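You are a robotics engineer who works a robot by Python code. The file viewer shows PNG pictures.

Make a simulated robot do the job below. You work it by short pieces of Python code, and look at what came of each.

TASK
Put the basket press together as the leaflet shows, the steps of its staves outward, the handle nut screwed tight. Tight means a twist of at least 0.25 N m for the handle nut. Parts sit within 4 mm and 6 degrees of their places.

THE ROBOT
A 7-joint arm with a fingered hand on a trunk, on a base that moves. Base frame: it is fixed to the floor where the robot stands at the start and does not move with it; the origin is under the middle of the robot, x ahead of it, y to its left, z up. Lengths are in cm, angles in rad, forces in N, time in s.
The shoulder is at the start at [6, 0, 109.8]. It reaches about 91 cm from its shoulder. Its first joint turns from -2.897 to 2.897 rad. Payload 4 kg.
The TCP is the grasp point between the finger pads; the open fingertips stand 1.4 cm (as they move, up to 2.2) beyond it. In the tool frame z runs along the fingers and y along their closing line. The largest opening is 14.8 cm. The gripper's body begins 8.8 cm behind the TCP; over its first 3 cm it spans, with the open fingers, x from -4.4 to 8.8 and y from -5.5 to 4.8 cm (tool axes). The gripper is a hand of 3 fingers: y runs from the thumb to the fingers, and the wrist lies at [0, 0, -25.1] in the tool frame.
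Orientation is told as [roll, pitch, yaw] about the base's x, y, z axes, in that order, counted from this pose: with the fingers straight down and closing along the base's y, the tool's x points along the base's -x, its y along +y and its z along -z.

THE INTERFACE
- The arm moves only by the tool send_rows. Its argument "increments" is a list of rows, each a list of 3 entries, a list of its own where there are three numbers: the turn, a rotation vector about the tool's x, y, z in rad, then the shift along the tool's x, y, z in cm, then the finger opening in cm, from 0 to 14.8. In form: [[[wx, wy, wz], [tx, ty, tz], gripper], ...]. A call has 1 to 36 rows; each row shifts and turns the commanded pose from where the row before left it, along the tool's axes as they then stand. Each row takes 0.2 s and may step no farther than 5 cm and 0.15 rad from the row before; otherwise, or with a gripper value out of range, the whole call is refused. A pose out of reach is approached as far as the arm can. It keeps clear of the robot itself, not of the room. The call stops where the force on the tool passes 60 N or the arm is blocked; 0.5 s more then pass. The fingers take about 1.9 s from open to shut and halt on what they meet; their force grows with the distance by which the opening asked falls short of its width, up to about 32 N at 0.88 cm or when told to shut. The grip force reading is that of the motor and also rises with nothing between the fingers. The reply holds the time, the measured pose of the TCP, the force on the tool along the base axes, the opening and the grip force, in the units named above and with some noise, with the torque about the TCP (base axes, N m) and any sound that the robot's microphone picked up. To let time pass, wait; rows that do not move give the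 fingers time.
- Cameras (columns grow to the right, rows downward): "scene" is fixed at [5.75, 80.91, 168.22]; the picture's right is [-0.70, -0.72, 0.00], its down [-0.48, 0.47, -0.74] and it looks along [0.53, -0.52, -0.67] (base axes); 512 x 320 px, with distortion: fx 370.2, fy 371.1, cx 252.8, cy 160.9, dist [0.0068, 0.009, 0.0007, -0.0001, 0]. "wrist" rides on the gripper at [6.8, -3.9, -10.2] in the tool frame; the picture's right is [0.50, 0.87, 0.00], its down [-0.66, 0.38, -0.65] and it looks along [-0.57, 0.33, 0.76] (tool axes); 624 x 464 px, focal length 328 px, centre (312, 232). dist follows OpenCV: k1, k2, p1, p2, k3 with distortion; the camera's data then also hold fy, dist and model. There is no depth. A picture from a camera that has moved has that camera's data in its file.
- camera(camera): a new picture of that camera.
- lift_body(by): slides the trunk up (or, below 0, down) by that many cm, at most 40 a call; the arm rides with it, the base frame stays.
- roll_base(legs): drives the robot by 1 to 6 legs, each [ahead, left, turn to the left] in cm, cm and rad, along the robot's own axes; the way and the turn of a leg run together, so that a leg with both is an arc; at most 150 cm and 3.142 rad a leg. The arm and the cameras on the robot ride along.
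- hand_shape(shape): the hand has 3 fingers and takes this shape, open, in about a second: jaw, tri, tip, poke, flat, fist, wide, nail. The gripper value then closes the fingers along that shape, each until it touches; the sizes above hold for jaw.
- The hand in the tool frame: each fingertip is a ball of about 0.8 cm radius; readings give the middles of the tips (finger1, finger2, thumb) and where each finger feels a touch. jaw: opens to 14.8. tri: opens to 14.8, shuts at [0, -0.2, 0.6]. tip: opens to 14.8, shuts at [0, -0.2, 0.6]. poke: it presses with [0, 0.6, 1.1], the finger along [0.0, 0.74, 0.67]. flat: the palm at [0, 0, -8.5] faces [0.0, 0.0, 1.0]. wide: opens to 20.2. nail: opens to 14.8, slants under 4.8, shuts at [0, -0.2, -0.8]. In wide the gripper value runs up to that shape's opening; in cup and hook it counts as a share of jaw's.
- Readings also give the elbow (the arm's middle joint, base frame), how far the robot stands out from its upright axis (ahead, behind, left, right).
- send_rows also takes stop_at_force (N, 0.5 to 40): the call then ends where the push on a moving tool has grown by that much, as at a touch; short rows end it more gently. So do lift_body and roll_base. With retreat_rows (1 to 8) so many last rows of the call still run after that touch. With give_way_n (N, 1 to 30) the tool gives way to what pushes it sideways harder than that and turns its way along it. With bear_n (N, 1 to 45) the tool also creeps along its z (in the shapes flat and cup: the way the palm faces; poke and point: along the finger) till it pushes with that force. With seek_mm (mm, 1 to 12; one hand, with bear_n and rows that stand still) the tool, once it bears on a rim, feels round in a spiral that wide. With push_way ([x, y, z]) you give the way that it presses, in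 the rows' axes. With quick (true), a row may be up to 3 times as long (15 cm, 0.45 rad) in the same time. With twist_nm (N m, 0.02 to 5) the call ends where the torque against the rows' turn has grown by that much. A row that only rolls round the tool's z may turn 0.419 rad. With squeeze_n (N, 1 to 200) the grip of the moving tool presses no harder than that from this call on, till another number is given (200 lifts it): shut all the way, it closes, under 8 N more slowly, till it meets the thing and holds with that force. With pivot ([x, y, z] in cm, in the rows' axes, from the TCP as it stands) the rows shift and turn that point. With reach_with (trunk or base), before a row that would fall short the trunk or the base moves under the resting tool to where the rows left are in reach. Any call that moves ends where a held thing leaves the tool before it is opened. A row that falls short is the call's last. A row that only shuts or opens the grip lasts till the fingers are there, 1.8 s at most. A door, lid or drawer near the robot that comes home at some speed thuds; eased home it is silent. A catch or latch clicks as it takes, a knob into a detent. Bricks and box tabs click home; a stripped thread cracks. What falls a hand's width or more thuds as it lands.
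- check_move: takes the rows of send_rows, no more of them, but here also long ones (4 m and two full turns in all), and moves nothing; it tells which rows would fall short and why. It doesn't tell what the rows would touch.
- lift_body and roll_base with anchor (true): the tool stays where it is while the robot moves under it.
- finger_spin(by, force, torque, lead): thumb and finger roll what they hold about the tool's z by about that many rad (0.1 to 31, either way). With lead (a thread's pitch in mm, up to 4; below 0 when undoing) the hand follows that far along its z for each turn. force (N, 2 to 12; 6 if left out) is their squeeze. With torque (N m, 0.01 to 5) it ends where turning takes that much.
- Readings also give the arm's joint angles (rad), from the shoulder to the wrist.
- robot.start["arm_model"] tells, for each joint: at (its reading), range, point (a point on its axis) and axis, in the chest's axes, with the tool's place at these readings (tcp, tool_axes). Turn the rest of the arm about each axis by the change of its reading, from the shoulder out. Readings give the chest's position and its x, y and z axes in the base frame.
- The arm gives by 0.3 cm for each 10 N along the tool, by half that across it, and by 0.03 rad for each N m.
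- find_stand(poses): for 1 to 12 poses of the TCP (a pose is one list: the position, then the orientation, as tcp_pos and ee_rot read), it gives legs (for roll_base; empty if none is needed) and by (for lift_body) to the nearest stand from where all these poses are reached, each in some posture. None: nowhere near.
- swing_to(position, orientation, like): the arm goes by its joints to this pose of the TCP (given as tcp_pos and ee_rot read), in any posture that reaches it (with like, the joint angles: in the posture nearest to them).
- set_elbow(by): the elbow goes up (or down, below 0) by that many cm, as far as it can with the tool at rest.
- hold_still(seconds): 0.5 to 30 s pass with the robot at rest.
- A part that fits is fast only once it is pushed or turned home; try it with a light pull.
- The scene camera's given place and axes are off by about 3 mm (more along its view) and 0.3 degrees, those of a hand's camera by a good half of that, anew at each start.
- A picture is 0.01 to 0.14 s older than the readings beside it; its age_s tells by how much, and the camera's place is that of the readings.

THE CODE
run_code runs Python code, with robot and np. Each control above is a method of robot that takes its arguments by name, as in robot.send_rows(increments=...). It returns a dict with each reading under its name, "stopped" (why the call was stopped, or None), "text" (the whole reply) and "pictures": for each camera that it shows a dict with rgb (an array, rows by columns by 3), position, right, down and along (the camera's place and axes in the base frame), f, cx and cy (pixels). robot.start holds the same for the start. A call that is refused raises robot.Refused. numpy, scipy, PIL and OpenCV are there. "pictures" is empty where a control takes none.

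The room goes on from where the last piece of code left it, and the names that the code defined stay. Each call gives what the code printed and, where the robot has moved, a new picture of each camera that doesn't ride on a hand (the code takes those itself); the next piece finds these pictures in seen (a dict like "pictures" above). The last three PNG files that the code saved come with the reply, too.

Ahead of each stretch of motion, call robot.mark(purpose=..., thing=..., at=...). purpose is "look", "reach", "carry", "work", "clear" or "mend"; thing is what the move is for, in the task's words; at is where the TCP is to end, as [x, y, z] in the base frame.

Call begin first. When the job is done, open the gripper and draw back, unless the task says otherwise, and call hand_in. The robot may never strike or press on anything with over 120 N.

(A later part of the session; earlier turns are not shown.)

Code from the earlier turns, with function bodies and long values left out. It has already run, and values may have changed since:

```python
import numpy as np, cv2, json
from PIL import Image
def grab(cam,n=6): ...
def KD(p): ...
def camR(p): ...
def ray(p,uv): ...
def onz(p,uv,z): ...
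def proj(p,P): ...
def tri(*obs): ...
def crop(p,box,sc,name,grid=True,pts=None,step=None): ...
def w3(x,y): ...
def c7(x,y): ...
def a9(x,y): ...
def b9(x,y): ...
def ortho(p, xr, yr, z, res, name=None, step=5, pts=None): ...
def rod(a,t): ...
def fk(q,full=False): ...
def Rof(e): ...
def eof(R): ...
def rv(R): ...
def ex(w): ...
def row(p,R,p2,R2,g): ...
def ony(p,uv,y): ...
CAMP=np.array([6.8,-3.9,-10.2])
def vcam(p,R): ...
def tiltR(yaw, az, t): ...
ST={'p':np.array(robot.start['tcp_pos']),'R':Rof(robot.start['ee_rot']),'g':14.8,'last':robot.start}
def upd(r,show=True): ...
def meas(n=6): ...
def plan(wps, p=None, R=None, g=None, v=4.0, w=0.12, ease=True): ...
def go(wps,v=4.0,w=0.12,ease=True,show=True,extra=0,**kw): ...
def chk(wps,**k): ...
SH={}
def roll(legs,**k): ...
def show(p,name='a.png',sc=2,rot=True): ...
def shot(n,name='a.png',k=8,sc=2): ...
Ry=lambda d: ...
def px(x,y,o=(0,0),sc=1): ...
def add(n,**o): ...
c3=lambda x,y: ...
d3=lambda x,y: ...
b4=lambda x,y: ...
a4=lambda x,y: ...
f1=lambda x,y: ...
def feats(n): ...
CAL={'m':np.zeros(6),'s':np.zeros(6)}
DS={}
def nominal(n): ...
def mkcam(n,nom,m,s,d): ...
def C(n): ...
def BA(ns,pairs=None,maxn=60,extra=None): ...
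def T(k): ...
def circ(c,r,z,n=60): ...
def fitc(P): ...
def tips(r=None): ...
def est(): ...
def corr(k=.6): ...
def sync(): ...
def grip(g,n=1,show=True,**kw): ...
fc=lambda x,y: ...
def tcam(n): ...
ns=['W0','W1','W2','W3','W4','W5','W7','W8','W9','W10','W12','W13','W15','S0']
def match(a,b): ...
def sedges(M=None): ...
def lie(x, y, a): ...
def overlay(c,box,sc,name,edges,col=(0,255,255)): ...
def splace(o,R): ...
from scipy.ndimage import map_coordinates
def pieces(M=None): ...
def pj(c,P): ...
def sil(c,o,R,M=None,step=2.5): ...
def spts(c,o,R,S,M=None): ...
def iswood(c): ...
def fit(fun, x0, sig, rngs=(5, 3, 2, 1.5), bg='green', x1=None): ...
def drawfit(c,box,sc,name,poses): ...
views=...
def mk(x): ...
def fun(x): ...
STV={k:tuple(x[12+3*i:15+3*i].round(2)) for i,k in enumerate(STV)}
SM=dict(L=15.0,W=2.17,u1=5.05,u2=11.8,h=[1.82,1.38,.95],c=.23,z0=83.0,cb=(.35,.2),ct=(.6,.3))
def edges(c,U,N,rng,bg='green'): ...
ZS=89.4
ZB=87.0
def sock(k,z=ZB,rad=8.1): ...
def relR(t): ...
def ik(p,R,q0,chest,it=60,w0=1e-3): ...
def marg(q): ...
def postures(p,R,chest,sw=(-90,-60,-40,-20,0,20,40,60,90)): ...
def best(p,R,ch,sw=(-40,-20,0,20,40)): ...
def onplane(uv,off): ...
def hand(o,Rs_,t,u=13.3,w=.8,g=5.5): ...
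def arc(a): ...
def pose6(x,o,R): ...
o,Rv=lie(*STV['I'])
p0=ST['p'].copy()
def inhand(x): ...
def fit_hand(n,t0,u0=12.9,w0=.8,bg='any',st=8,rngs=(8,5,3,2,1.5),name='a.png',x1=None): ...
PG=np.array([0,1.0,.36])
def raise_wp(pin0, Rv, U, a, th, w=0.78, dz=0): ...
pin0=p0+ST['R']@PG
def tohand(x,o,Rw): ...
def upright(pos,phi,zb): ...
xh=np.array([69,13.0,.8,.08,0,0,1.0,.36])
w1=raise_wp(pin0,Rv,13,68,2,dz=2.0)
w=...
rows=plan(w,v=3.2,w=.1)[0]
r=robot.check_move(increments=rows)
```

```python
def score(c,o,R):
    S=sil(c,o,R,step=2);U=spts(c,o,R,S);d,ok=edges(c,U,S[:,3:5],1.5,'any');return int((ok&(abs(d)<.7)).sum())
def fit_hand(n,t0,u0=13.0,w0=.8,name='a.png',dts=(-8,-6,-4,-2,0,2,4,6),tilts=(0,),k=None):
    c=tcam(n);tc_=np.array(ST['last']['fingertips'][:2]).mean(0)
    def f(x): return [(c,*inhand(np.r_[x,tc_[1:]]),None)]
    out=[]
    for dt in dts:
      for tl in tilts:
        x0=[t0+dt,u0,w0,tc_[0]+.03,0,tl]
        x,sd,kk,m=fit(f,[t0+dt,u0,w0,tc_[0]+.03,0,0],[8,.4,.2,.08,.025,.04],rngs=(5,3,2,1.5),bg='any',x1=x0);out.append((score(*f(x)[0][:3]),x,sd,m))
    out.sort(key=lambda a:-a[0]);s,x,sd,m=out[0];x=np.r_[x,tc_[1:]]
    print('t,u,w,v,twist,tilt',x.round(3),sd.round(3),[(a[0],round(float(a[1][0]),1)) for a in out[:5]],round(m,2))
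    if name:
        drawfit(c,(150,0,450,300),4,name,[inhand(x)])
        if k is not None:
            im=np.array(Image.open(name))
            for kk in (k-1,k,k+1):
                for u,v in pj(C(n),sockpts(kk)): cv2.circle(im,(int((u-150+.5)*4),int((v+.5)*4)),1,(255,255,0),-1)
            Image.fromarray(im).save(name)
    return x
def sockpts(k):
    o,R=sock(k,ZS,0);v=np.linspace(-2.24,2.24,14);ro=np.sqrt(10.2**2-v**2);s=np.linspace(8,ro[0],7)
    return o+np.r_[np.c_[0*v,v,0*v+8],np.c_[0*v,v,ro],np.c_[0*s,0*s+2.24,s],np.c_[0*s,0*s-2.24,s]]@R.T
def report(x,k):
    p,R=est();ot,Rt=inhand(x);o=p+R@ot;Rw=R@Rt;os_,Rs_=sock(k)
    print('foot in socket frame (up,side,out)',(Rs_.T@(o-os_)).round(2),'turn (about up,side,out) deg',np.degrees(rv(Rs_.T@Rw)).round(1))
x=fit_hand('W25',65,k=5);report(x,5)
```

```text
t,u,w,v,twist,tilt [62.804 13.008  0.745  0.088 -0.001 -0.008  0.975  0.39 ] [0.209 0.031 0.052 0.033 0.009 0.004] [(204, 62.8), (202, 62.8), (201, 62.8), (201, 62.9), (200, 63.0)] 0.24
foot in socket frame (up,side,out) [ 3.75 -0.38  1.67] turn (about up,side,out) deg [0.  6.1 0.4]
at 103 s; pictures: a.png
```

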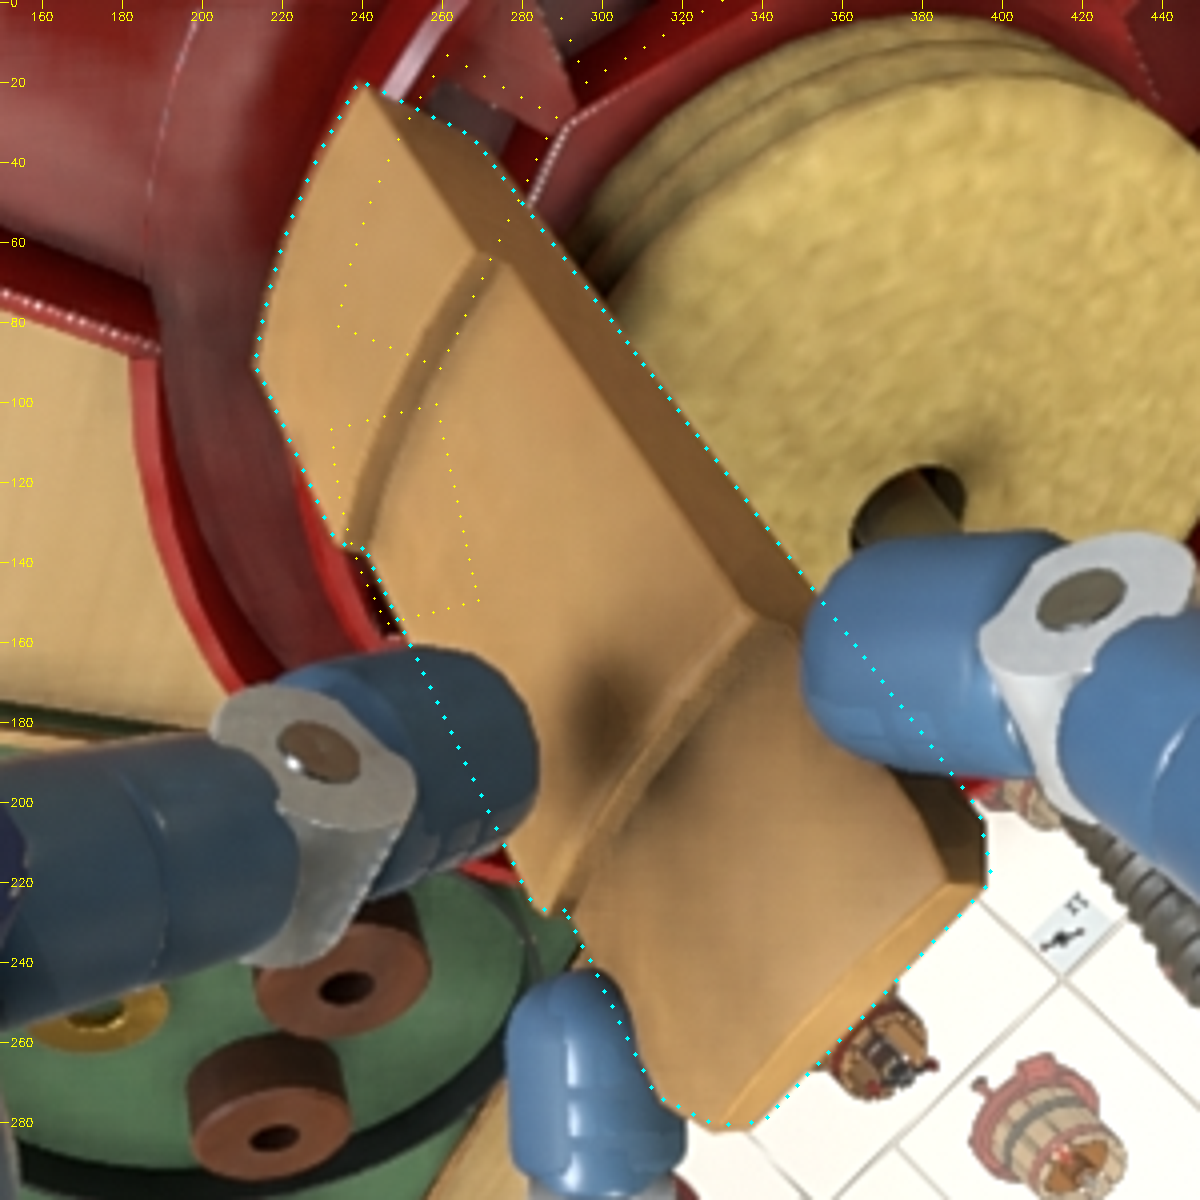

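```python
ns+=['W16','W20','W25']
X=BA(ns,maxn=25)
PB=dict(cx=67.99,cy=7.55,z=89.4,phi=-.85,ri=8.0,hw=2.24,ro=10.2,rr=10.65,r1=12.9,r2=13.3,zr=90.4)
def pedges(B,skip=()):
    P=[];Tn=[]
    for k in range(10):
        a=np.radians(36*k+B['phi']);n=np.array([np.cos(a),np.sin(a),0]);t=np.array([-n[1],n[0],0]);c0=np.array([B['cx'],B['cy'],B['z']])
        for v in np.linspace(-.85,.85,9)*B['hw']:
            P+=[c0+n*B['ri']+t*v,c0+n*np.sqrt(B['ro']**2-v*v)+t*v];Tn+=[t,t-n*v/10]
        for s in(-1,1):
            for r in np.linspace(8.25,9.7,6): P.append(c0+n*r+t*s*B['hw']);Tn.append(n)
    for r,z in((B['rr'],B['z']),(B['r1'],B['zr']),(B['r2'],B['zr'])):
        for a in np.radians(np.arange(-160,161,2.5)):
            P.append([B['cx']+r*np.cos(a),B['cy']+r*np.sin(a),z]);Tn.append([-np.sin(a),np.cos(a),0])
    return np.array(P),np.array(Tn)
def isred(v): return (v[...,1]<.52*v[...,0]+4)&(v[...,2]<.55*v[...,0]+4)&(v[...,0]>12)
def redges(c,P,Tn,rg):
    ok0=((P-c['position'])@c['along']>3);U=pj(c,P);d=pj(c,P+.05*Tn)-U;N=np.c_[d[:,1],-d[:,0]];N/=np.linalg.norm(N,axis=1)[:,None]+1e-9
    im=c['rgb'].astype(float);s=np.arange(-rg-1,rg+1.01,.25);Q=U[:,None]+N[:,None]*s[None,:,None]
    V=np.stack([map_coordinates(im[...,k],[Q[...,1],Q[...,0]],order=1,cval=-1e3) for k in range(3)],-1)
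    L_=V[...,0]+V[...,1];G=abs(L_[:,:-8]-L_[:,8:]);rd=isred(V);ok=rd[:,:-8]&rd[:,8:];ss=s[4:-4]
    G=np.where(ok,G,0)*np.exp(-.5*(ss/rg)**2);j=G.argmax(1);g=G.max(1);w=np.clip(G-.6*g[:,None],0,None)*(abs(ss[None]-ss[j][:,None])<1.6)
    dd=(w*ss).sum(1)/(w.sum(1)+1e-9);return U+N*dd[:,None],N,ok0&(g>18)&(V.min((1,2))>-1)&(rd.mean(1)>.8)
def shiftcam(c,d):
    c=dict(c);A=np.array([c['right'],c['down'],c['along']])@ex(d[3:]).T;c.update(position=c['position']+d[:3],right=A[0],down=A[1],along=A[2]);return c
def gfit(fun,x0,sig,rngs=(4,3,2,1.5,1.5)):
    x=np.array(x0,float);x0=x.copy();sig=np.array(sig,float)
    for rg in rngs:
        D=[redges(c,P,Tn,rg) for c,P,Tn in fun(x)]
        def res(z): return np.concatenate([((pj(c,P)-U)*N).sum(1)[ok] for (c,P,Tn),(U,N,ok) in zip(fun(z),D)])
        for it in range(2):
            r=res(x);J=np.stack([(res(x+np.eye(len(x))[k]*sig[k]*1e-2)-r)/(sig[k]*1e-2) for k in range(len(x))],1);w=1/(1+(r/(.25*rg+.2))**2)/2**2
            H=(J.T*w)@J+np.diag(1/sig**2);x=x-np.linalg.solve(H,(J.T*w)@r+(x-x0)/sig**2)
    r=res(x);return x,np.sqrt(np.diag(np.linalg.inv(H))),len(r),np.median(abs(r))
vs=['W1','W9','W12','W15','W25'];CC={n:C(n) for n in ns}
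x,sd,k,m=gfit(lambda x:[(CC[n],*pedges(dict(zip(PB,x)))) for n in vs],list(PB.values()),[.2,.2,.2,.5,.1,.1,.1,.2,.3,.3,.4]);print(dict(zip(PB,x.round(3).tolist())),sd.round(3),k,m)
PB=dict(zip(PB,x));PE=pedges(PB)
for n in vs: print(n,gfit(lambda d:[(shiftcam(CC[n],d),*PE)],np.zeros(6),[.15]*3+[.002]*3)[0].round(3))
crop(CC['W25'],(120,0,540,220),3.4,'a.png',pts=pj(CC['W25'],PE[0]));crop(CC['W9'],(120,0,490,220),3.8,'b.png',pts=pj(CC['W9'],PE[0]))
```

```text
med res 0.16 mount [0.069  0.0763 0.1151 0.0001 0.0023 0.003 ] [0.0488 0.0518 0.0877 0.0006 0.0006 0.0007] scene [-0.0944  0.1354 -0.2674  0.0079 -0.0027  0.004 ]
W0 [-0.01  0.05 -0.05] [0.3 0.4 0.2]; W1 [ 0.02  0.06 -0.04] [-0.3  0.2 -0.1]; W2 [ 0.02 -0.04  0.1 ] [-0.9 -1.2 -1.1]; W3 [-0.07  0.01 -0.01] [0.  0.1 0.6]; W4 [-0.01  0.06  0.03] [0.7 0.7 0.1]; W5 [-0.02 -0.01 -0.01] [-0.7 -0.2 -0.5]; W7 [-0.05 -0.08  0.05] [ 0.1 -1.1  0. ]; W8 [ 0.03 -0.07  0.04] [ 0.4 -1.1  0.1]; W9 [ 0.02 -0.07  0.01] [-0.5  0.8 -0.5]; W10 [ 0.05  0.01 -0.03] [ 0.3 -0.4  0. ]; W12 [ 0.04 -0.01  0.03] [ 0.7 -0.8 -0.3]; W13 [0.   0.02 0.  ] [-0.8  0.7 -1. ]; W15 [-0.02  0.   -0.01] [-1.2  0.5  0.5]; W16 [-0.07  0.02  0.02] [-0.5 -0.5  1.3]; W20 [ 0.04 -0.04 -0.07] [ 0.5  1.5 -0.6]; W25 [ 0.04  0.09 -0.05] [1.1 0.4 1.1]; 
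{'cx': 67.91, 'cy': 7.485, 'z': 89.4, 'phi': -0.889, 'ri': 7.937, 'hw': 2.237, 'ro': 10.235, 'rr': 10.654, 'r1': 13.047, 'r2': 13.048, 'zr': 89.865} [0.015 0.007 0.042 0.072 0.021 0.012 0.021 0.02  0.025 0.025 0.044] 1529 0.11199389718176443
W1 [ 0.035  0.019 -0.032 -0.001  0.     0.   ]
W9 [ 0.008 -0.004  0.008  0.     0.    -0.   ]
W12 [ 0.    -0.006 -0.019  0.     0.    -0.   ]
W15 [ 0.011 -0.006  0.012  0.     0.    -0.   ]
W25 [-0.031  0.032  0.005  0.    -0.    -0.   ]
at 103 s; pictures: a.png, b.png
```

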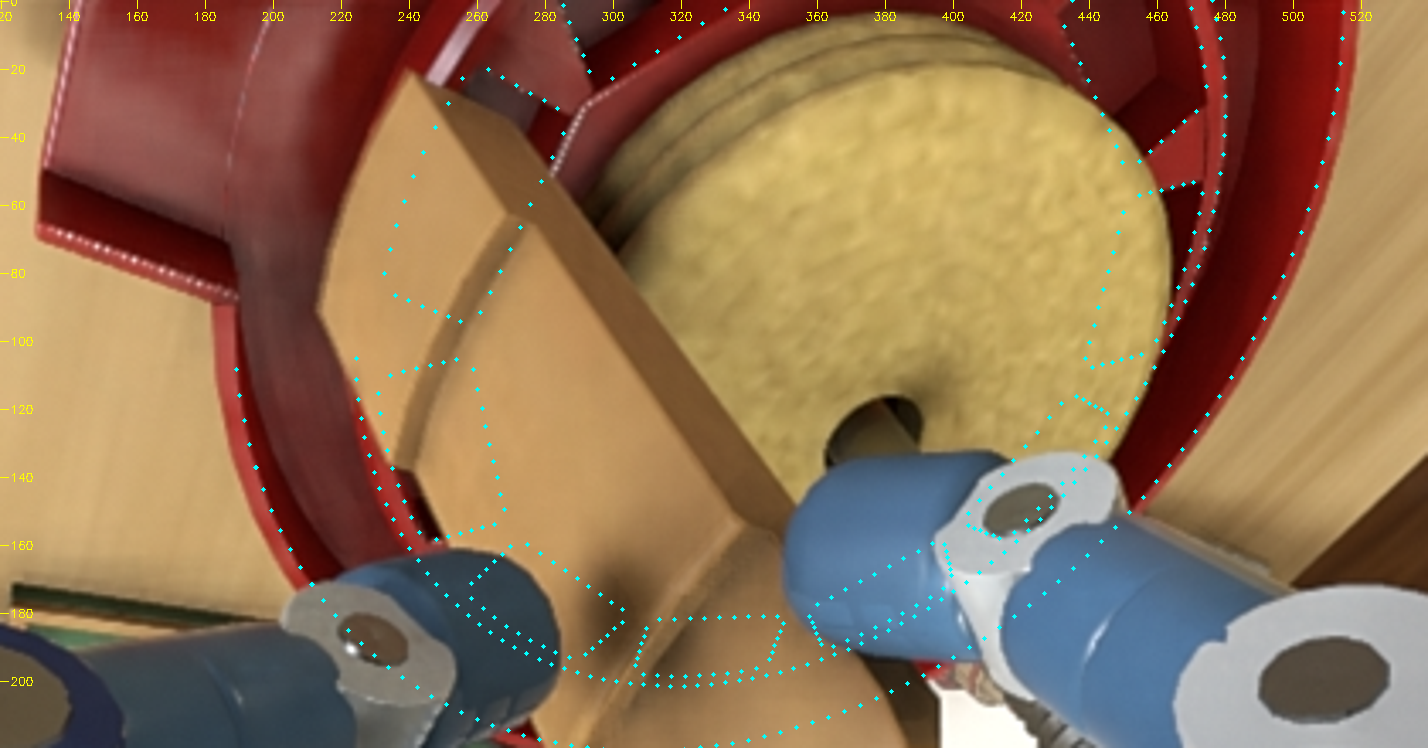

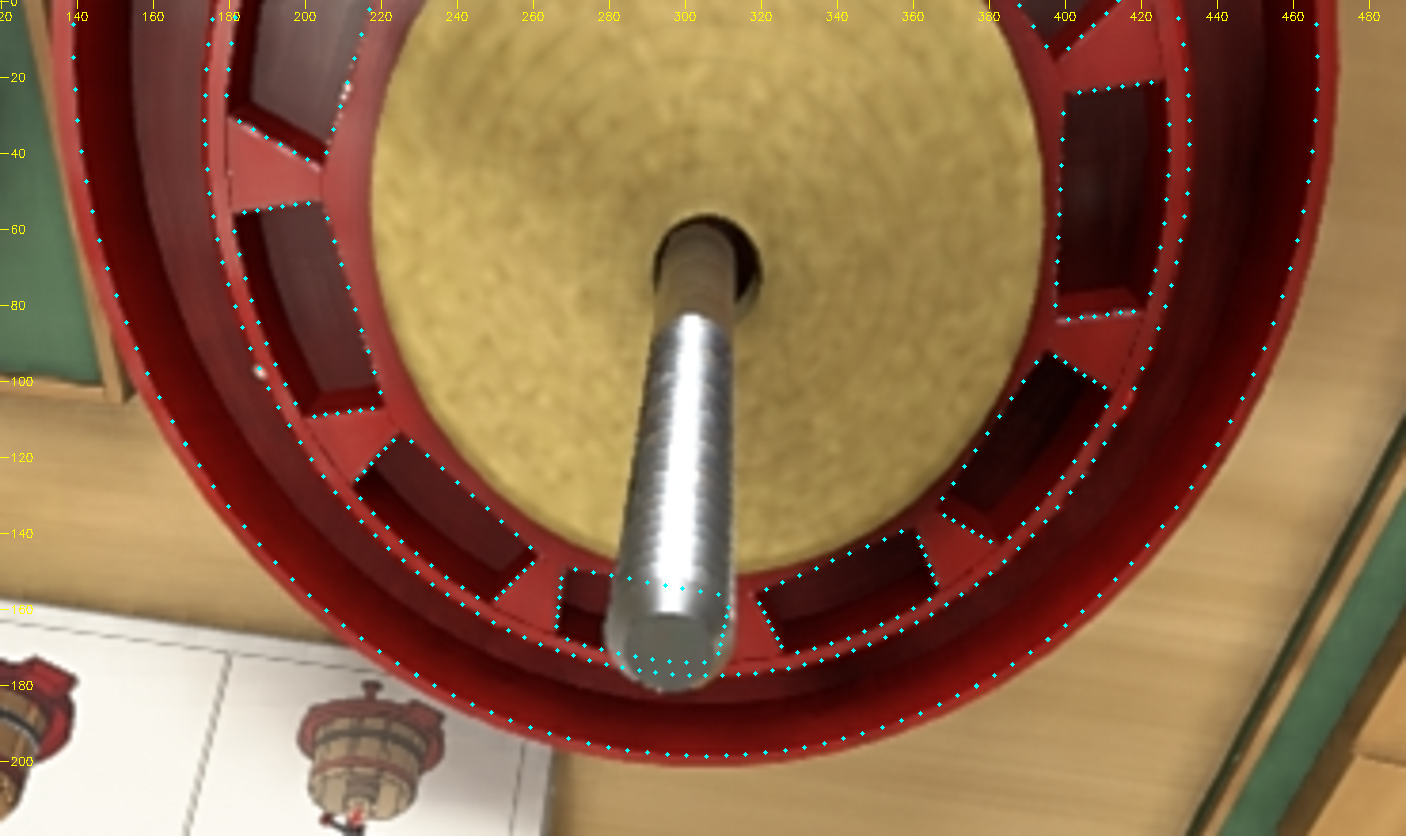

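```python
PC=np.array([PB['cx'],PB['cy']]);PHI0=PB['phi'];PB['r2']=PB['r1'];PE=tuple(a[:-129] for a in pedges(PB));RI=8.06
SP=T('sp')[0];print(SP)
def vis(n,verbose=True):
    # pose of the tool, corrected by the base's edges in picture n
    DS.pop(n,None);c=C(n);d,sd,k,m=gfit(lambda d:[(shiftcam(c,d),*PE)],np.zeros(6),[.12]*3+[.0015]*3,rngs=(4,3,2,1.5))
    p,R=nominal(n);R2=ex(d[3:])@R;p2=c['position']+d[:3]-R2@(CAMP+CAL['m'][:3]);DS[n]=np.r_[p2-p,d[3:]]
    if verbose: print('cam shift',d[:3].round(2),sd[:3].round(2),k,round(m,2))
    ST['p'],ST['R']=p2,R2
def report(x,k):
    p,R=ST['p'],ST['R'];ot,Rt=inhand(x);o=p+R@ot;Rw=R@Rt;os_,Rs_=sock(k,ZB,RI)
    a,b=Rs_.T@(o-os_),np.degrees(rv(Rs_.T@Rw));print('foot (up,side,out)',a.round(2),'turn (about up,side,out) deg',b.round(1));return a,b
def look(n,k,t0,**kw):
    shot(n,None,k=3);vis(n);x=fit_hand(n,t0,k=k,**kw);report(x,k);return x
def sockpts(k):
    o,R=sock(k,ZS,0);v=np.linspace(-2.24,2.24,14);ro=np.sqrt(10.24**2-v**2);s=np.linspace(7.94,ro[0],7)
    return o+np.r_[np.c_[0*v,v,0*v+7.94],np.c_[0*v,v,ro],np.c_[0*s,0*s+2.24,s],np.c_[0*s,0*s-2.24,s]]@R.T
x=look('W26',5,63,dts=(-3,0,3))
go([(*tohand(x,*sock(5,89.85,RI)),None)],v=.8,w=.05)
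x=look('W27',5,x[0],dts=(-3,0,3))
```

```text
[ 67.96   7.5  106.2 ]
cam shift [ 0.    0.15 -0.04] [0.05 0.05 0.05] 102 0.15
t,u,w,v,twist,tilt [63.027 13.142  0.724  0.137  0.004 -0.01   0.975  0.39 ] [0.211 0.031 0.052 0.033 0.009 0.004] [(206, 63.0), (204, 63.0), (165, 63.4)] 0.23
foot (up,side,out) [ 3.57 -0.1   1.61] turn (about up,side,out) deg [-0.2  5.9  0.3]
time_s: 107.5 | tcp_pos: [58.0, 7.38, 102.93] | ee_rot: [0.467, 0.007, -1.583] | contact_force: [-0.4, -1.2, -1.1] | ft_torque: [-0.03, 0.02, 0.02] | gripper_width: 4.45 | grip_force: 12.0 | fingertips: [[2.83, 1.05, 0.37], [-2.67, 0.9, 0.41], [-0.01, -1.99, 0.05]] | touch: [[2.2, 0.95, 0.47], [-2.17, 0.92, 0.36], -] | joint angles: [0.974, 0.442, -0.218, 1.676, 0.658, 0.948, -1.524] | joints allow a turn about the tool's z of: [4.887, -1.571] | chest position: [21.22, 50.25, 109.76]
cam shift [ 0.1   0.08 -0.  ] [0.04 0.05 0.05] 105 0.16
t,u,w,v,twist,tilt [61.332 13.16   0.74   0.128  0.009 -0.01   0.975  0.39 ] [0.217 0.029 0.054 0.033 0.009 0.004] [(206, 61.3), (205, 61.3), (129, 64.5)] 0.24
foot (up,side,out) [ 2.8  -0.05  0.42] turn (about up,side,out) deg [-0.4  1.9 -0.1]
at 108 s; pictures: scene, a.png
```

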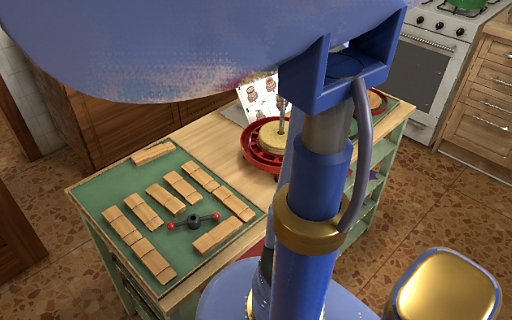

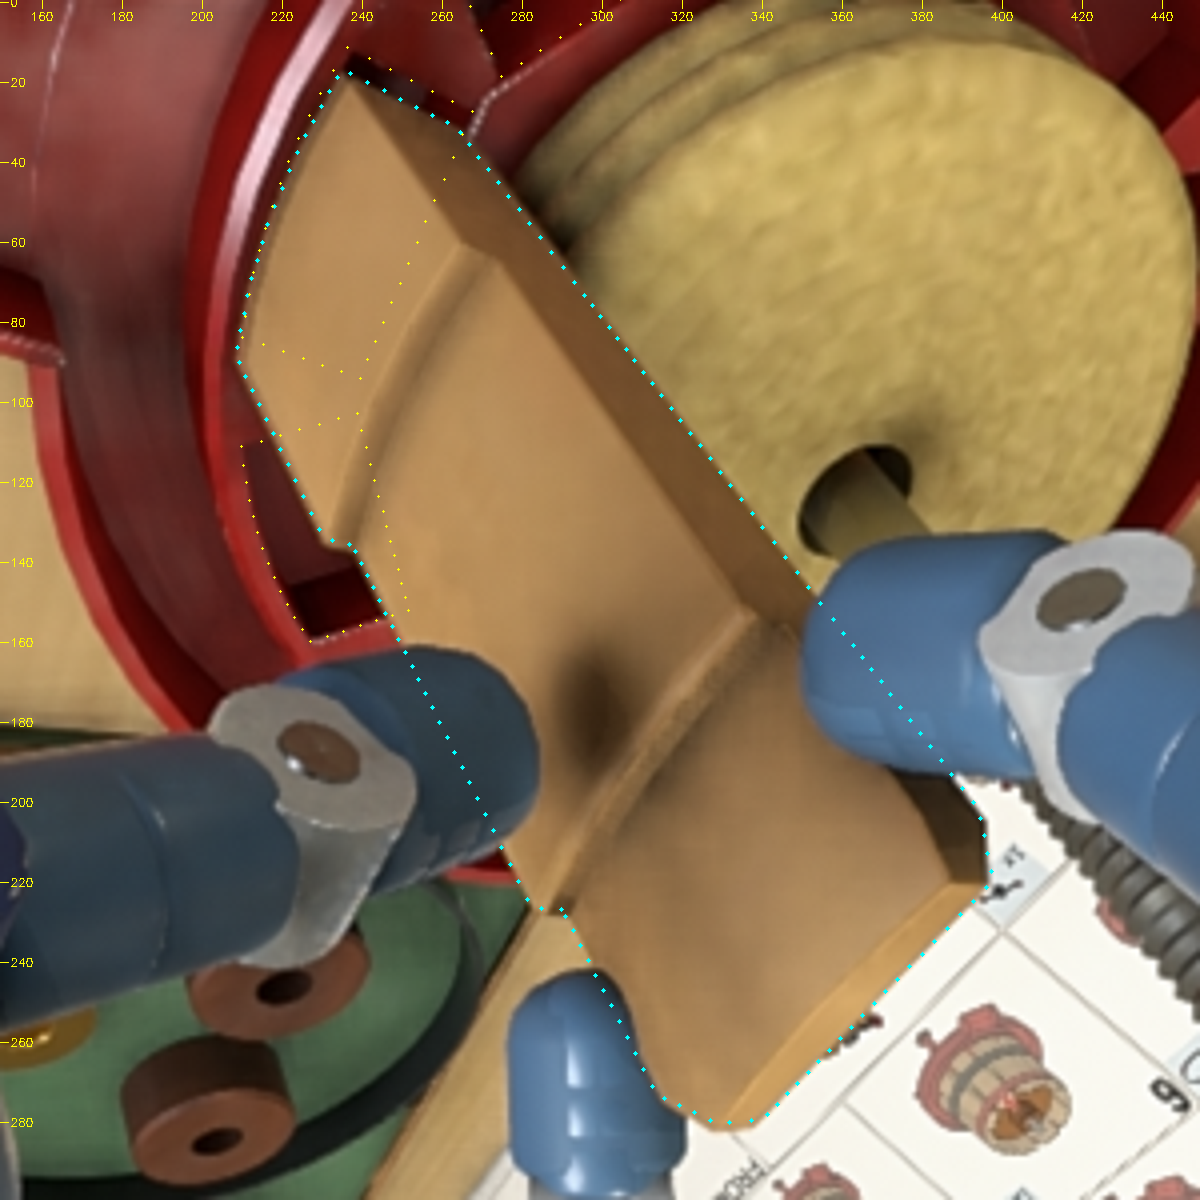

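```python
def insert(x,k,depth=2.3):
    a,b=report(x,k);os_,Rs_=sock(k,ZB,RI);p=ST['p']
    p1=p+Rs_@[2.6-a[0] if a[0]>2.6 else 0,-a[1],-a[2]];p2=p+Rs_@[2.4-depth-a[0],-a[1]-np.radians(b[2])*0,-a[2]]
    return go([(p1,None,None),(p2,None,None)],v=.45,stop_at_force=4)
r=insert(x,5)
x=look('W28',5,x[0],u0=x[1],dts=(-2,0,2))
```

```text
foot (up,side,out) [ 2.8  -0.05  0.42] turn (about up,side,out) deg [-0.4  1.9 -0.1]
time_s: 112.1 | tcp_pos: [58.37, 7.54, 100.58] | ee_rot: [0.469, 0.007, -1.583] | contact_force: [0.8, 0.2, 2.1] | ft_torque: [0.03, -0.01, 0.02] | gripper_width: 4.46 | grip_force: 12.1 | fingertips: [[2.7, 0.83, 0.42], [-2.67, 0.9, 0.41], [-0.01, -1.99, 0.05]] | touch: [[2.3, 0.97, 0.37], [-2.06, 0.92, 0.46], -] | joint angles: [0.977, 0.473, -0.201, 1.703, 0.686, 0.892, -1.559] | joints allow a turn about the tool's z of: [4.887, -2.793] | chest position: [21.22, 50.27, 109.76] | stopped in row 8: the force on the tool changed by as much as was asked; the commanded pose now lies on the row's line, as far along as the tool got
STOPPED stopped in row 8: the force on the tool changed by as much as was asked; the commanded pose now lies on the row's line, as far along as the tool got
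cam shift [ 0.08  0.09 -0.03] [0.04 0.04 0.05] 100 0.18
t,u,w,v,twist,tilt [59.928 13.051  0.805  0.127  0.001 -0.002  0.865  0.415] [0.26  0.03  0.059 0.034 0.012 0.007] [(177, 59.9), (176, 63.4), (158, 61.8)] 0.22
foot (up,side,out) [0.47 0.2  0.32] turn (about up,side,out) deg [ 0.2  3.2 -0.3]
at 113 s; pictures: scene, a.png
```

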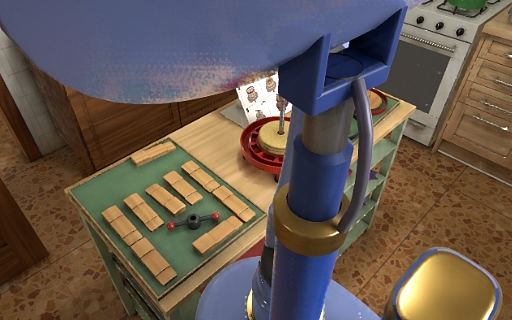

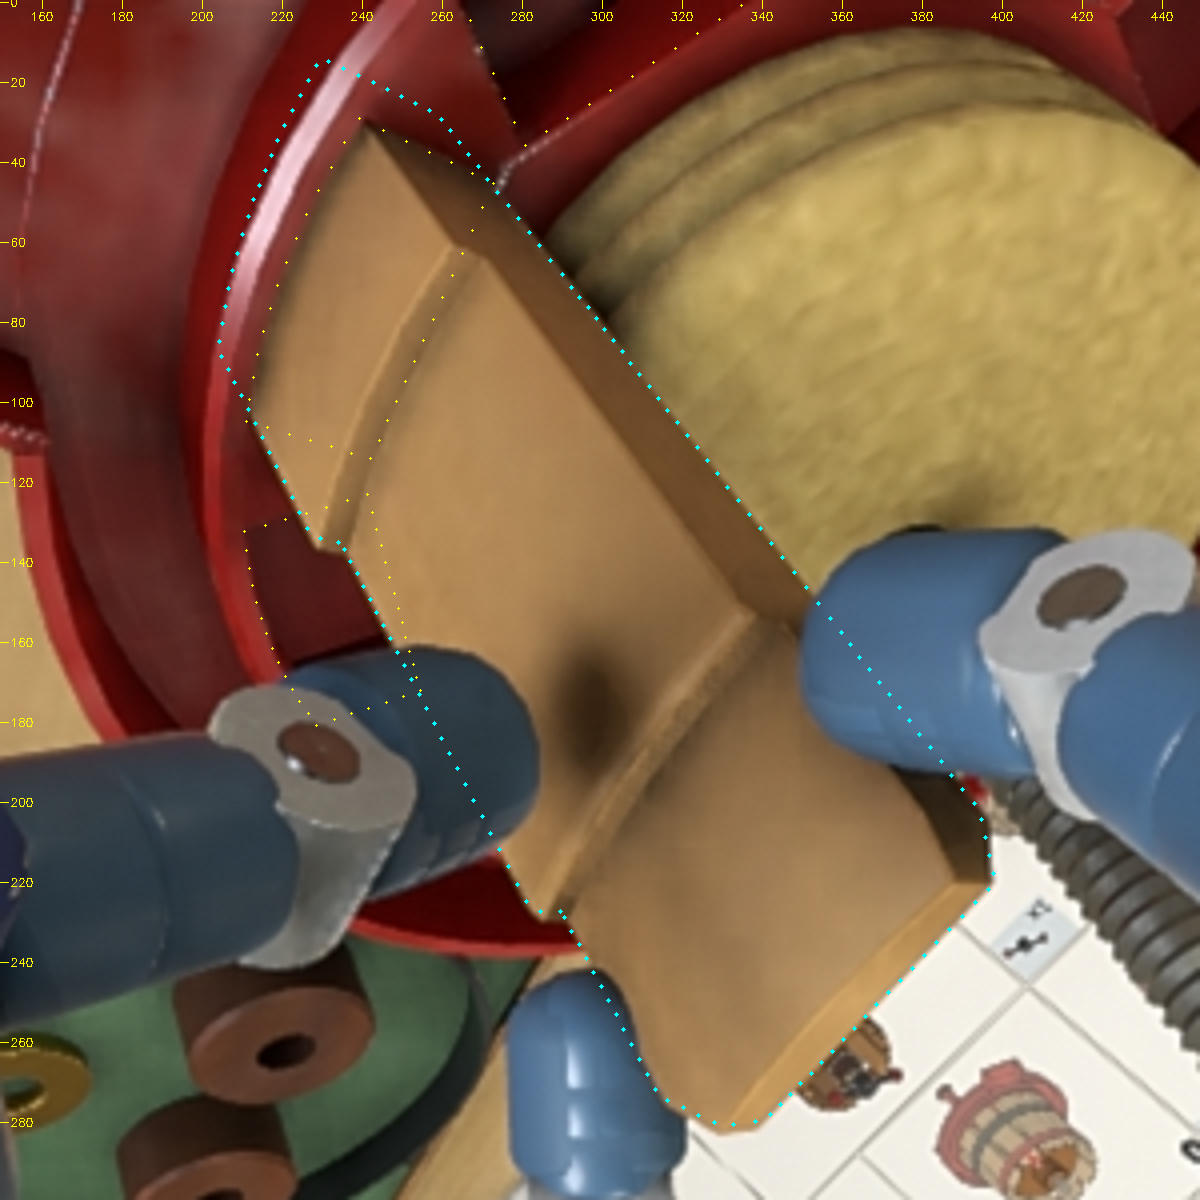

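```python
ZB=87.4
CC={n:C(n) for n in ns}
def fun(x): return [(CC[n],np.array([x[1+3*i],x[2+3*i],x[0]]),ex([0,0,np.radians(x[3+3*i])]),None) for i,k in enumerate('ABCDEJ') for n in views[k]]
x_,sd,n_,m=fit(fun,np.r_[82.95,np.ravel([STV[k] for k in 'ABCDEJ'])],[.3]+[.4,.4,2]*6);print(x_.round(2),m)
SM['z0']=float(x_[0])
for i,k in enumerate('ABCDEJ'): STV[k]=tuple(x_[1+3*i:4+3*i].round(2))
for k in 'FGH':
    STV[k]=tuple(fit(lambda x:[(CC[v],*lie(*x),None) for v in views[k]],STV[k],[.4,.4,2])[0].round(2));print(k,STV[k])
# thumb beyond the thin end: t=180 is the upright hand on a lying stave; the stave then swings toward t=90
FL=np.diag([-1.,-1,1])
def relI(t):   # thumb inside; t = lean of the wrist toward the thin end (same sense as before)
    return relR(t)@FL
def handI(o,Rs_,t,u=13.2,w=.8,g=5.5):
    R=Rs_@relI(t);return o+Rs_@[u,0,w]-R@np.array([0,(g/2+.8)/2,.63]),R
for yb in (50,32,26,20):
    ch=np.array([21.2,yb,109.8]);print(yb)
    print('  ',' '.join('%s:%s'%(k,'-' if b is None else '%.2f/%d/%.1f'%(b[0],b[1],b[2][6])) for k in STV for b in [best(*handI(*lie(*STV[k]),-10),ch)]))
    print('  ',' '.join('%d:%s'%(k,'-' if b is None else '%.2f/%d/%.1f'%(b[0],b[1],b[2][6])) for k in range(-4,6) for b in [best(*handI(*sock(k,91),75),ch)]))
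```

```text
[ 82.99  85.39  62.12 180.73  85.44  55.18 180.71  70.62  47.31   2.89  85.49  41.19 179.86  85.55  34.21 180.88  98.9   45.92 265.12] 0.27162223423445714
F (np.float64(69.38), np.float64(62.03), np.float64(180.41))
G (np.float64(69.55), np.float64(34.02), np.float64(180.44))
H (np.float64(56.64), np.float64(51.83), np.float64(270.45))
50
   A:0.75/40/-0.4 B:0.72/40/-0.5 C:0.47/40/2.4 D:0.74/-40/0.4 E:0.78/-40/0.3 I:0.84/0/1.3 J:- F:0.27/0/0.2 G:0.32/0/-0.3 H:0.12/-20/-0.8
   -4:0.59/0/1.4 -3:- -2:- -1:- 0:- 1:0.32/0/-1.2 2:0.79/0/-1.7 3:0.73/-20/-2.2 4:0.58/40/2.3 5:0.81/0/2.0
32
   A:0.80/20/0.2 B:0.75/-40/0.9 C:0.56/-40/-2.3 D:0.74/40/-0.4 E:0.71/40/-0.6 I:0.82/0/1.6 J:- F:0.54/-40/1.4 G:0.21/0/0.0 H:0.16/0/-0.9
   -4:0.82/0/1.6 -3:0.65/0/1.0 -2:0.39/0/0.6 -1:0.23/0/0.1 0:0.32/0/-0.4 1:0.56/0/-0.9 2:0.83/0/-1.4 3:0.62/0/-2.0 4:0.40/-20/-2.6 5:0.54/0/2.3
26
   A:0.87/0/0.6 B:0.79/20/0.2 C:0.61/-40/-2.3 D:0.77/40/-0.3 E:0.74/40/-0.5 I:0.69/0/1.7 J:- F:0.72/40/0.1 G:0.24/0/0.2 H:0.22/0/-0.8
   -4:0.66/0/1.6 -3:0.74/0/1.1 -2:0.50/0/0.6 -1:0.36/0/0.2 0:0.39/0/-0.3 1:0.57/0/-0.8 2:0.82/0/-1.2 3:0.57/0/-1.9 4:0.34/-20/-2.3 5:0.37/20/2.1
20
   A:0.72/0/0.7 B:0.87/0/0.6 C:0.62/-40/-2.3 D:0.75/40/-0.1 E:0.76/40/-0.3 I:0.40/0/1.8 J:- F:0.75/40/0.3 G:0.31/0/0.3 H:0.31/-20/-0.2
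   -4:0.53/0/1.8 -3:0.81/0/1.2 -2:0.59/0/0.7 -1:0.44/0/0.3 0:0.43/0/-0.2 1:0.57/0/-0.7 2:0.79/0/-1.1 3:0.56/0/-1.7 4:0.29/-20/-2.1 5:0.28/20/2.2
at 113 s; pictures: none, as the robot has not moved
```

```python
robot.mark(purpose='clear',thing='stave',at=list((ST['p']+[-2,0,5]).round(1)))
p=ST['p'].copy()
go([(p+[-.3,0,0],None,6.0)],extra=1)
o,Rv=lie(*STV['F']);pa,Rp=handI(o,Rv,-10,w=3.6,g=6.0)
go([(p+[-1.5,0,3.5],None,None)],v=2,ease=False,show=False)
shot('W29','b.png',k=3)
robot.mark(purpose='reach',thing='stave',at=list(handI(o,Rv,-10)[0].round(1)))
w=[(p+[-3,8,4.5],None,None),([55.5,45,96],Rv@relI(0),None),(pa,Rp,6.0)]
chk(w);go(w);corr()
shot('W30',None)
def refit(n,k,name='a.png',sig=(.3,.3,1.5)):
    x,sd,m_,m=fit(lambda x:[(C(n),*lie(*x),None)],STV[k],sig);print(k,np.round(STV[k],2),'->',x.round(2),sd.round(2),m_,round(m,2));STV[k]=tuple(x)
    if name: drawfit(C(n),(0,0,624,464),2,name,[lie(*x)])
refit('W30','F')
```

```text
time_s: 113.6 | tcp_pos: [58.11, 7.52, 100.5] | ee_rot: [0.467, 0.007, -1.583] | contact_force: [0.1, -0.3, -1.1] | ft_torque: [0.01, 0.0, -0.02] | gripper_width: 5.97 | grip_force: 0.1 | fingertips: [[3.45, 1.82, 0.59], [-3.43, 1.81, 0.59], [-0.05, -3.75, 0.52]] | joint angles: [0.983, 0.469, -0.201, 1.709, 0.688, 0.894, -1.564] | joints allow a turn about the tool's z of: [4.887, -2.793] | chest position: [21.22, 50.26, 109.76]
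16 every row is in reach
fingertips at the last pose, as now bent (base frame): [[56.0, 65.1, 86.6], [56.1, 58.5, 86.6], [50.4, 61.8, 87.6]]
time_s: 118.2 | tcp_pos: [54.1, 61.88, 87.42] | ee_rot: [-0.172, -0.006, -1.559] | contact_force: [0.9, 0.3, -0.7] | ft_torque: [-0.01, 0.04, 0.01] | gripper_width: 6.07 | grip_force: 0.0 | fingertips: [[3.24, 1.91, 0.58], [-3.29, 1.85, 0.64], [-0.02, -3.81, 0.49]] | joint angles: [-0.031, 0.405, 0.375, 2.306, -0.147, 0.625, 0.501] | joints allow a turn about the tool's z of: [3.665, -4.363] | chest position: [21.22, 50.27, 109.77]
Traceback (most recent call last):
  File "code57", line 15, in <module>
    refit('W30','F')
    ~~~~~^^^^^^^^^^^
  File "code57", line 13, in refit
    x,sd,m_,m=fit(lambda x:[(C(n),*lie(*x),None)],STV[k],sig);print(k,np.round(STV[k],2),'->',x.round(2),sd.round(2),m_,round(m,2));STV[k]=tuple(x)
              ~~~^^^^^^^^^^^^^^^^^^^^^^^^^^^^^^^^^^^^^^^^^^^^
  File "code34", line 51, in fit
    r=res(x);J=np.stack([(res(x+np.eye(len(x))[k]*sig[k]*1e-2)-r)/(sig[k]*1e-2) for k in range(len(x))],1);w=1/(1+(r/(.25*rg+.2))**2)/1.5**2
  File "code34", line 49, in res
    def res(z): return np.concatenate([((spts(c,o,R,q[0],M)-q[1])*q[0][:,3:5]).sum(1) for (c,o,R,M),q in zip(fun(z),D) if q is not None])
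                       ~~~~~~~~~~~~~~^^^^^^^^^^^^^^^^^^^^^^^^^^^^^^^^^^^^^^^^^^^^^^^^^^^^^^^^^^^^^^^^^^^^^^^^^^^^^^^^^^^^^^^^^^^^^^^^^^^^
ValueError: need at least one array to concatenate
at 118 s; pictures: scene, b.png
```

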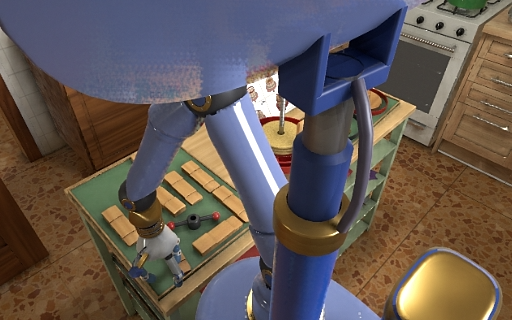

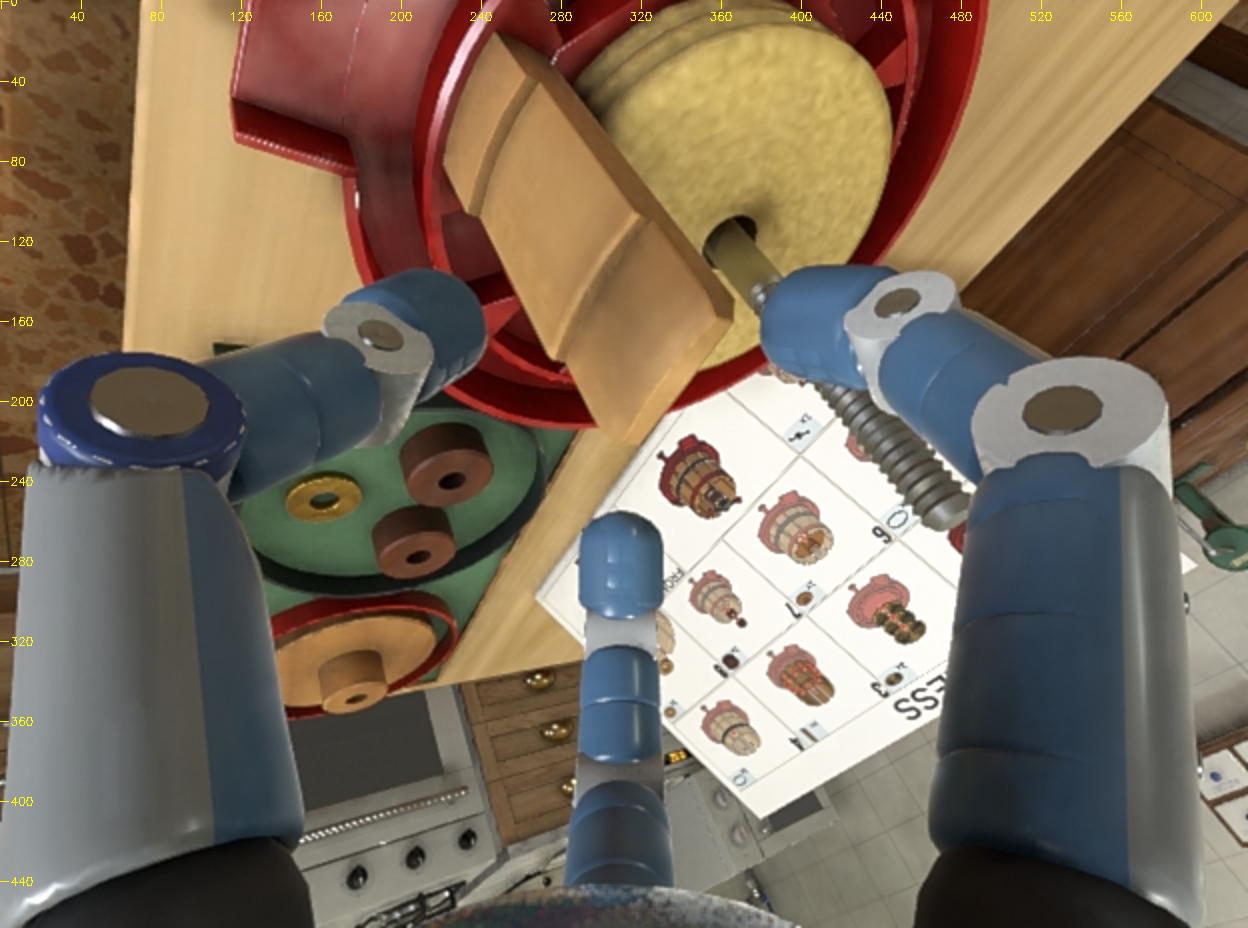

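```python
drawfit(C('W30'),(0,0,624,464),2,'a.png',[lie(*STV['F'])]);print(SH['W30']['rgb'][100,300],SH['W30']['rgb'][30,300],SH['W30']['rgb'][250,380])
```

```text
[132 108  73] [123  99  67] [66 49 25]
at 118 s; pictures: a.png
```

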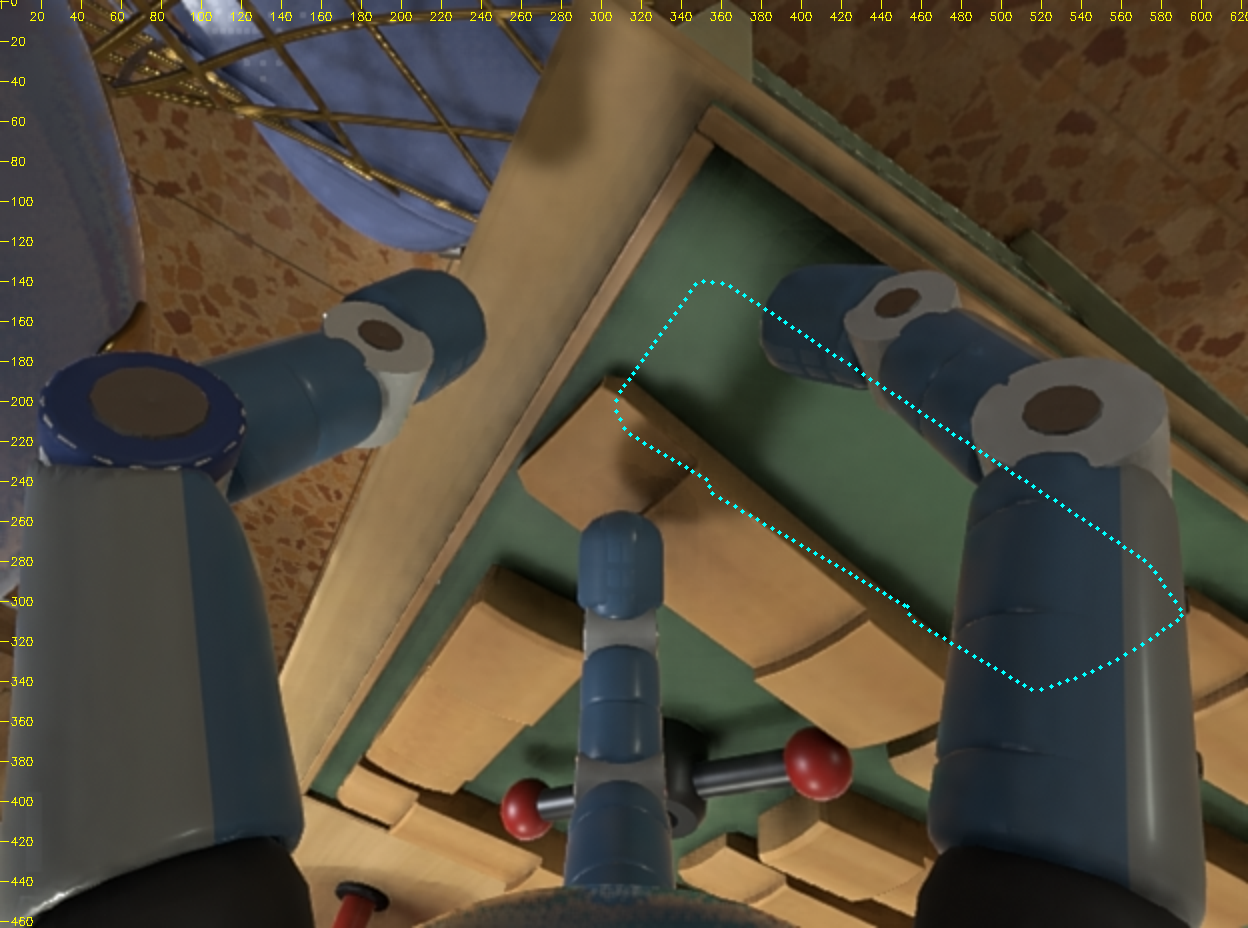

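```python
ortho(C('W30'),(46,80),(36,70),83.5,28,'a.png',step=2);
S1=grab('scene',6);SH['S1']=S1;crop(S1,(80,150,280,310),6,'b.png')
print(SH['W30']['position'],ST['p'])
```

```text
[52.01 68.89 98.12] [54.24884903 61.95455837 87.47047476]
at 118 s; pictures: a.png, b.png
```

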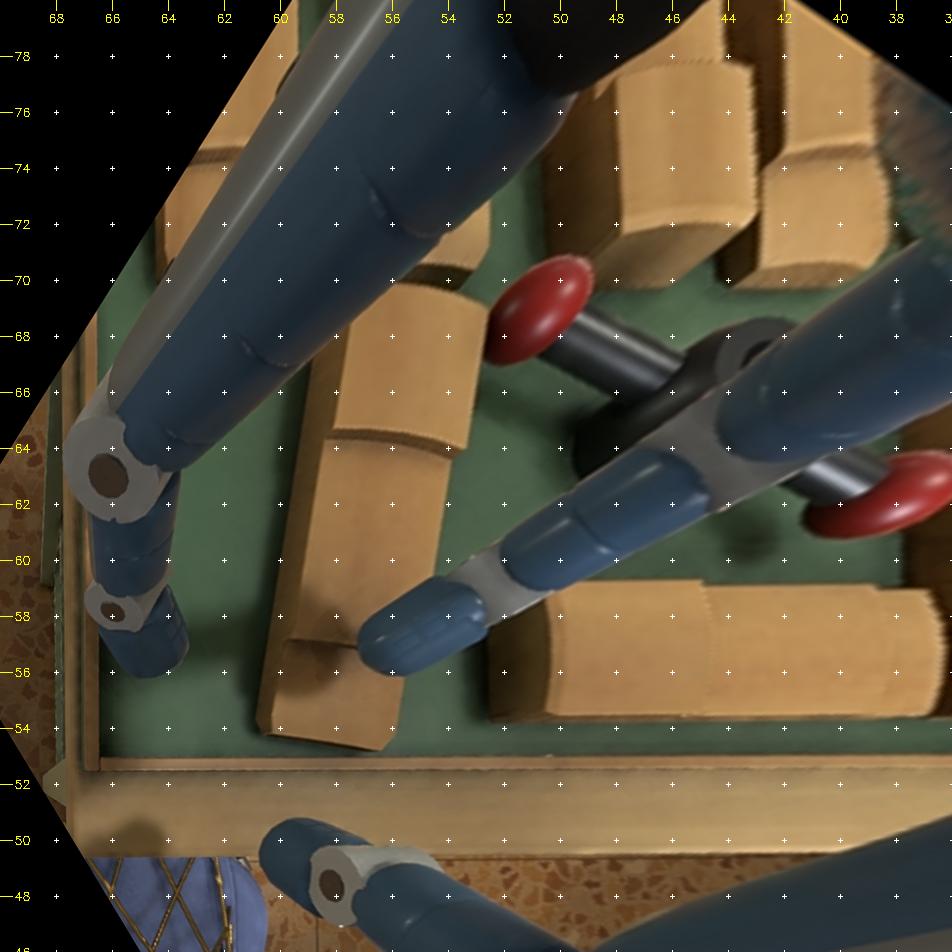

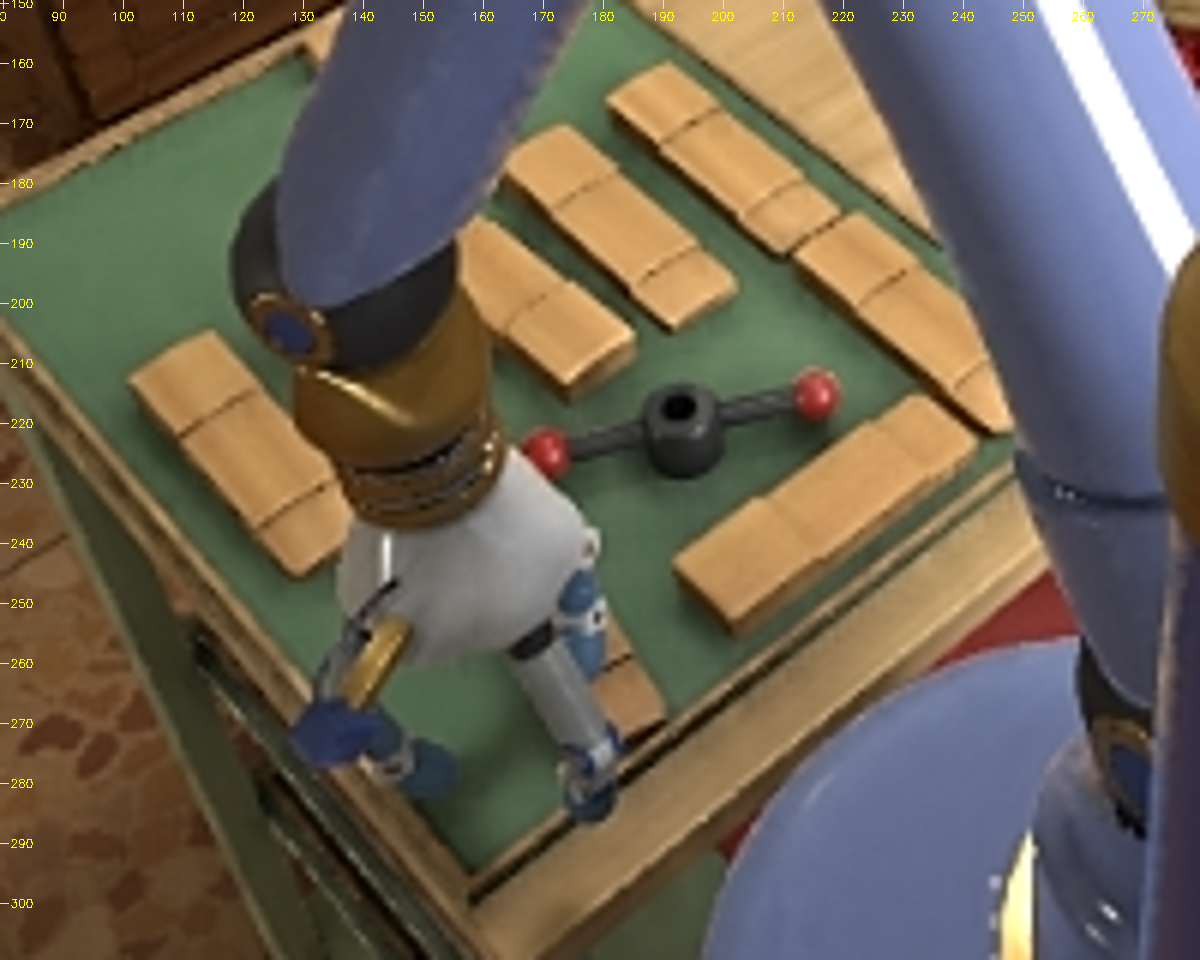

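```python
STV['F']=(68.5,56.0,171.5)
x_=fit(lambda x:[(C('W30'),*lie(*x),None)],STV['F'],(1,1,4),rngs=(12,8,5,3,2))[0];STV['F']=tuple(x_)
refit('W30','F')
for k in 'H': refit('W30',k,None)
```

```text
F [ 68.38  56.18 170.88] -> [ 68.38  56.18 170.89] [0.02 0.02 0.15] 169 0.26
H [ 56.64  51.83 270.45] -> [ 56.45  52.2  270.54] [0.03 0.04 0.21] 98 0.08
at 118 s; pictures: a.png
```

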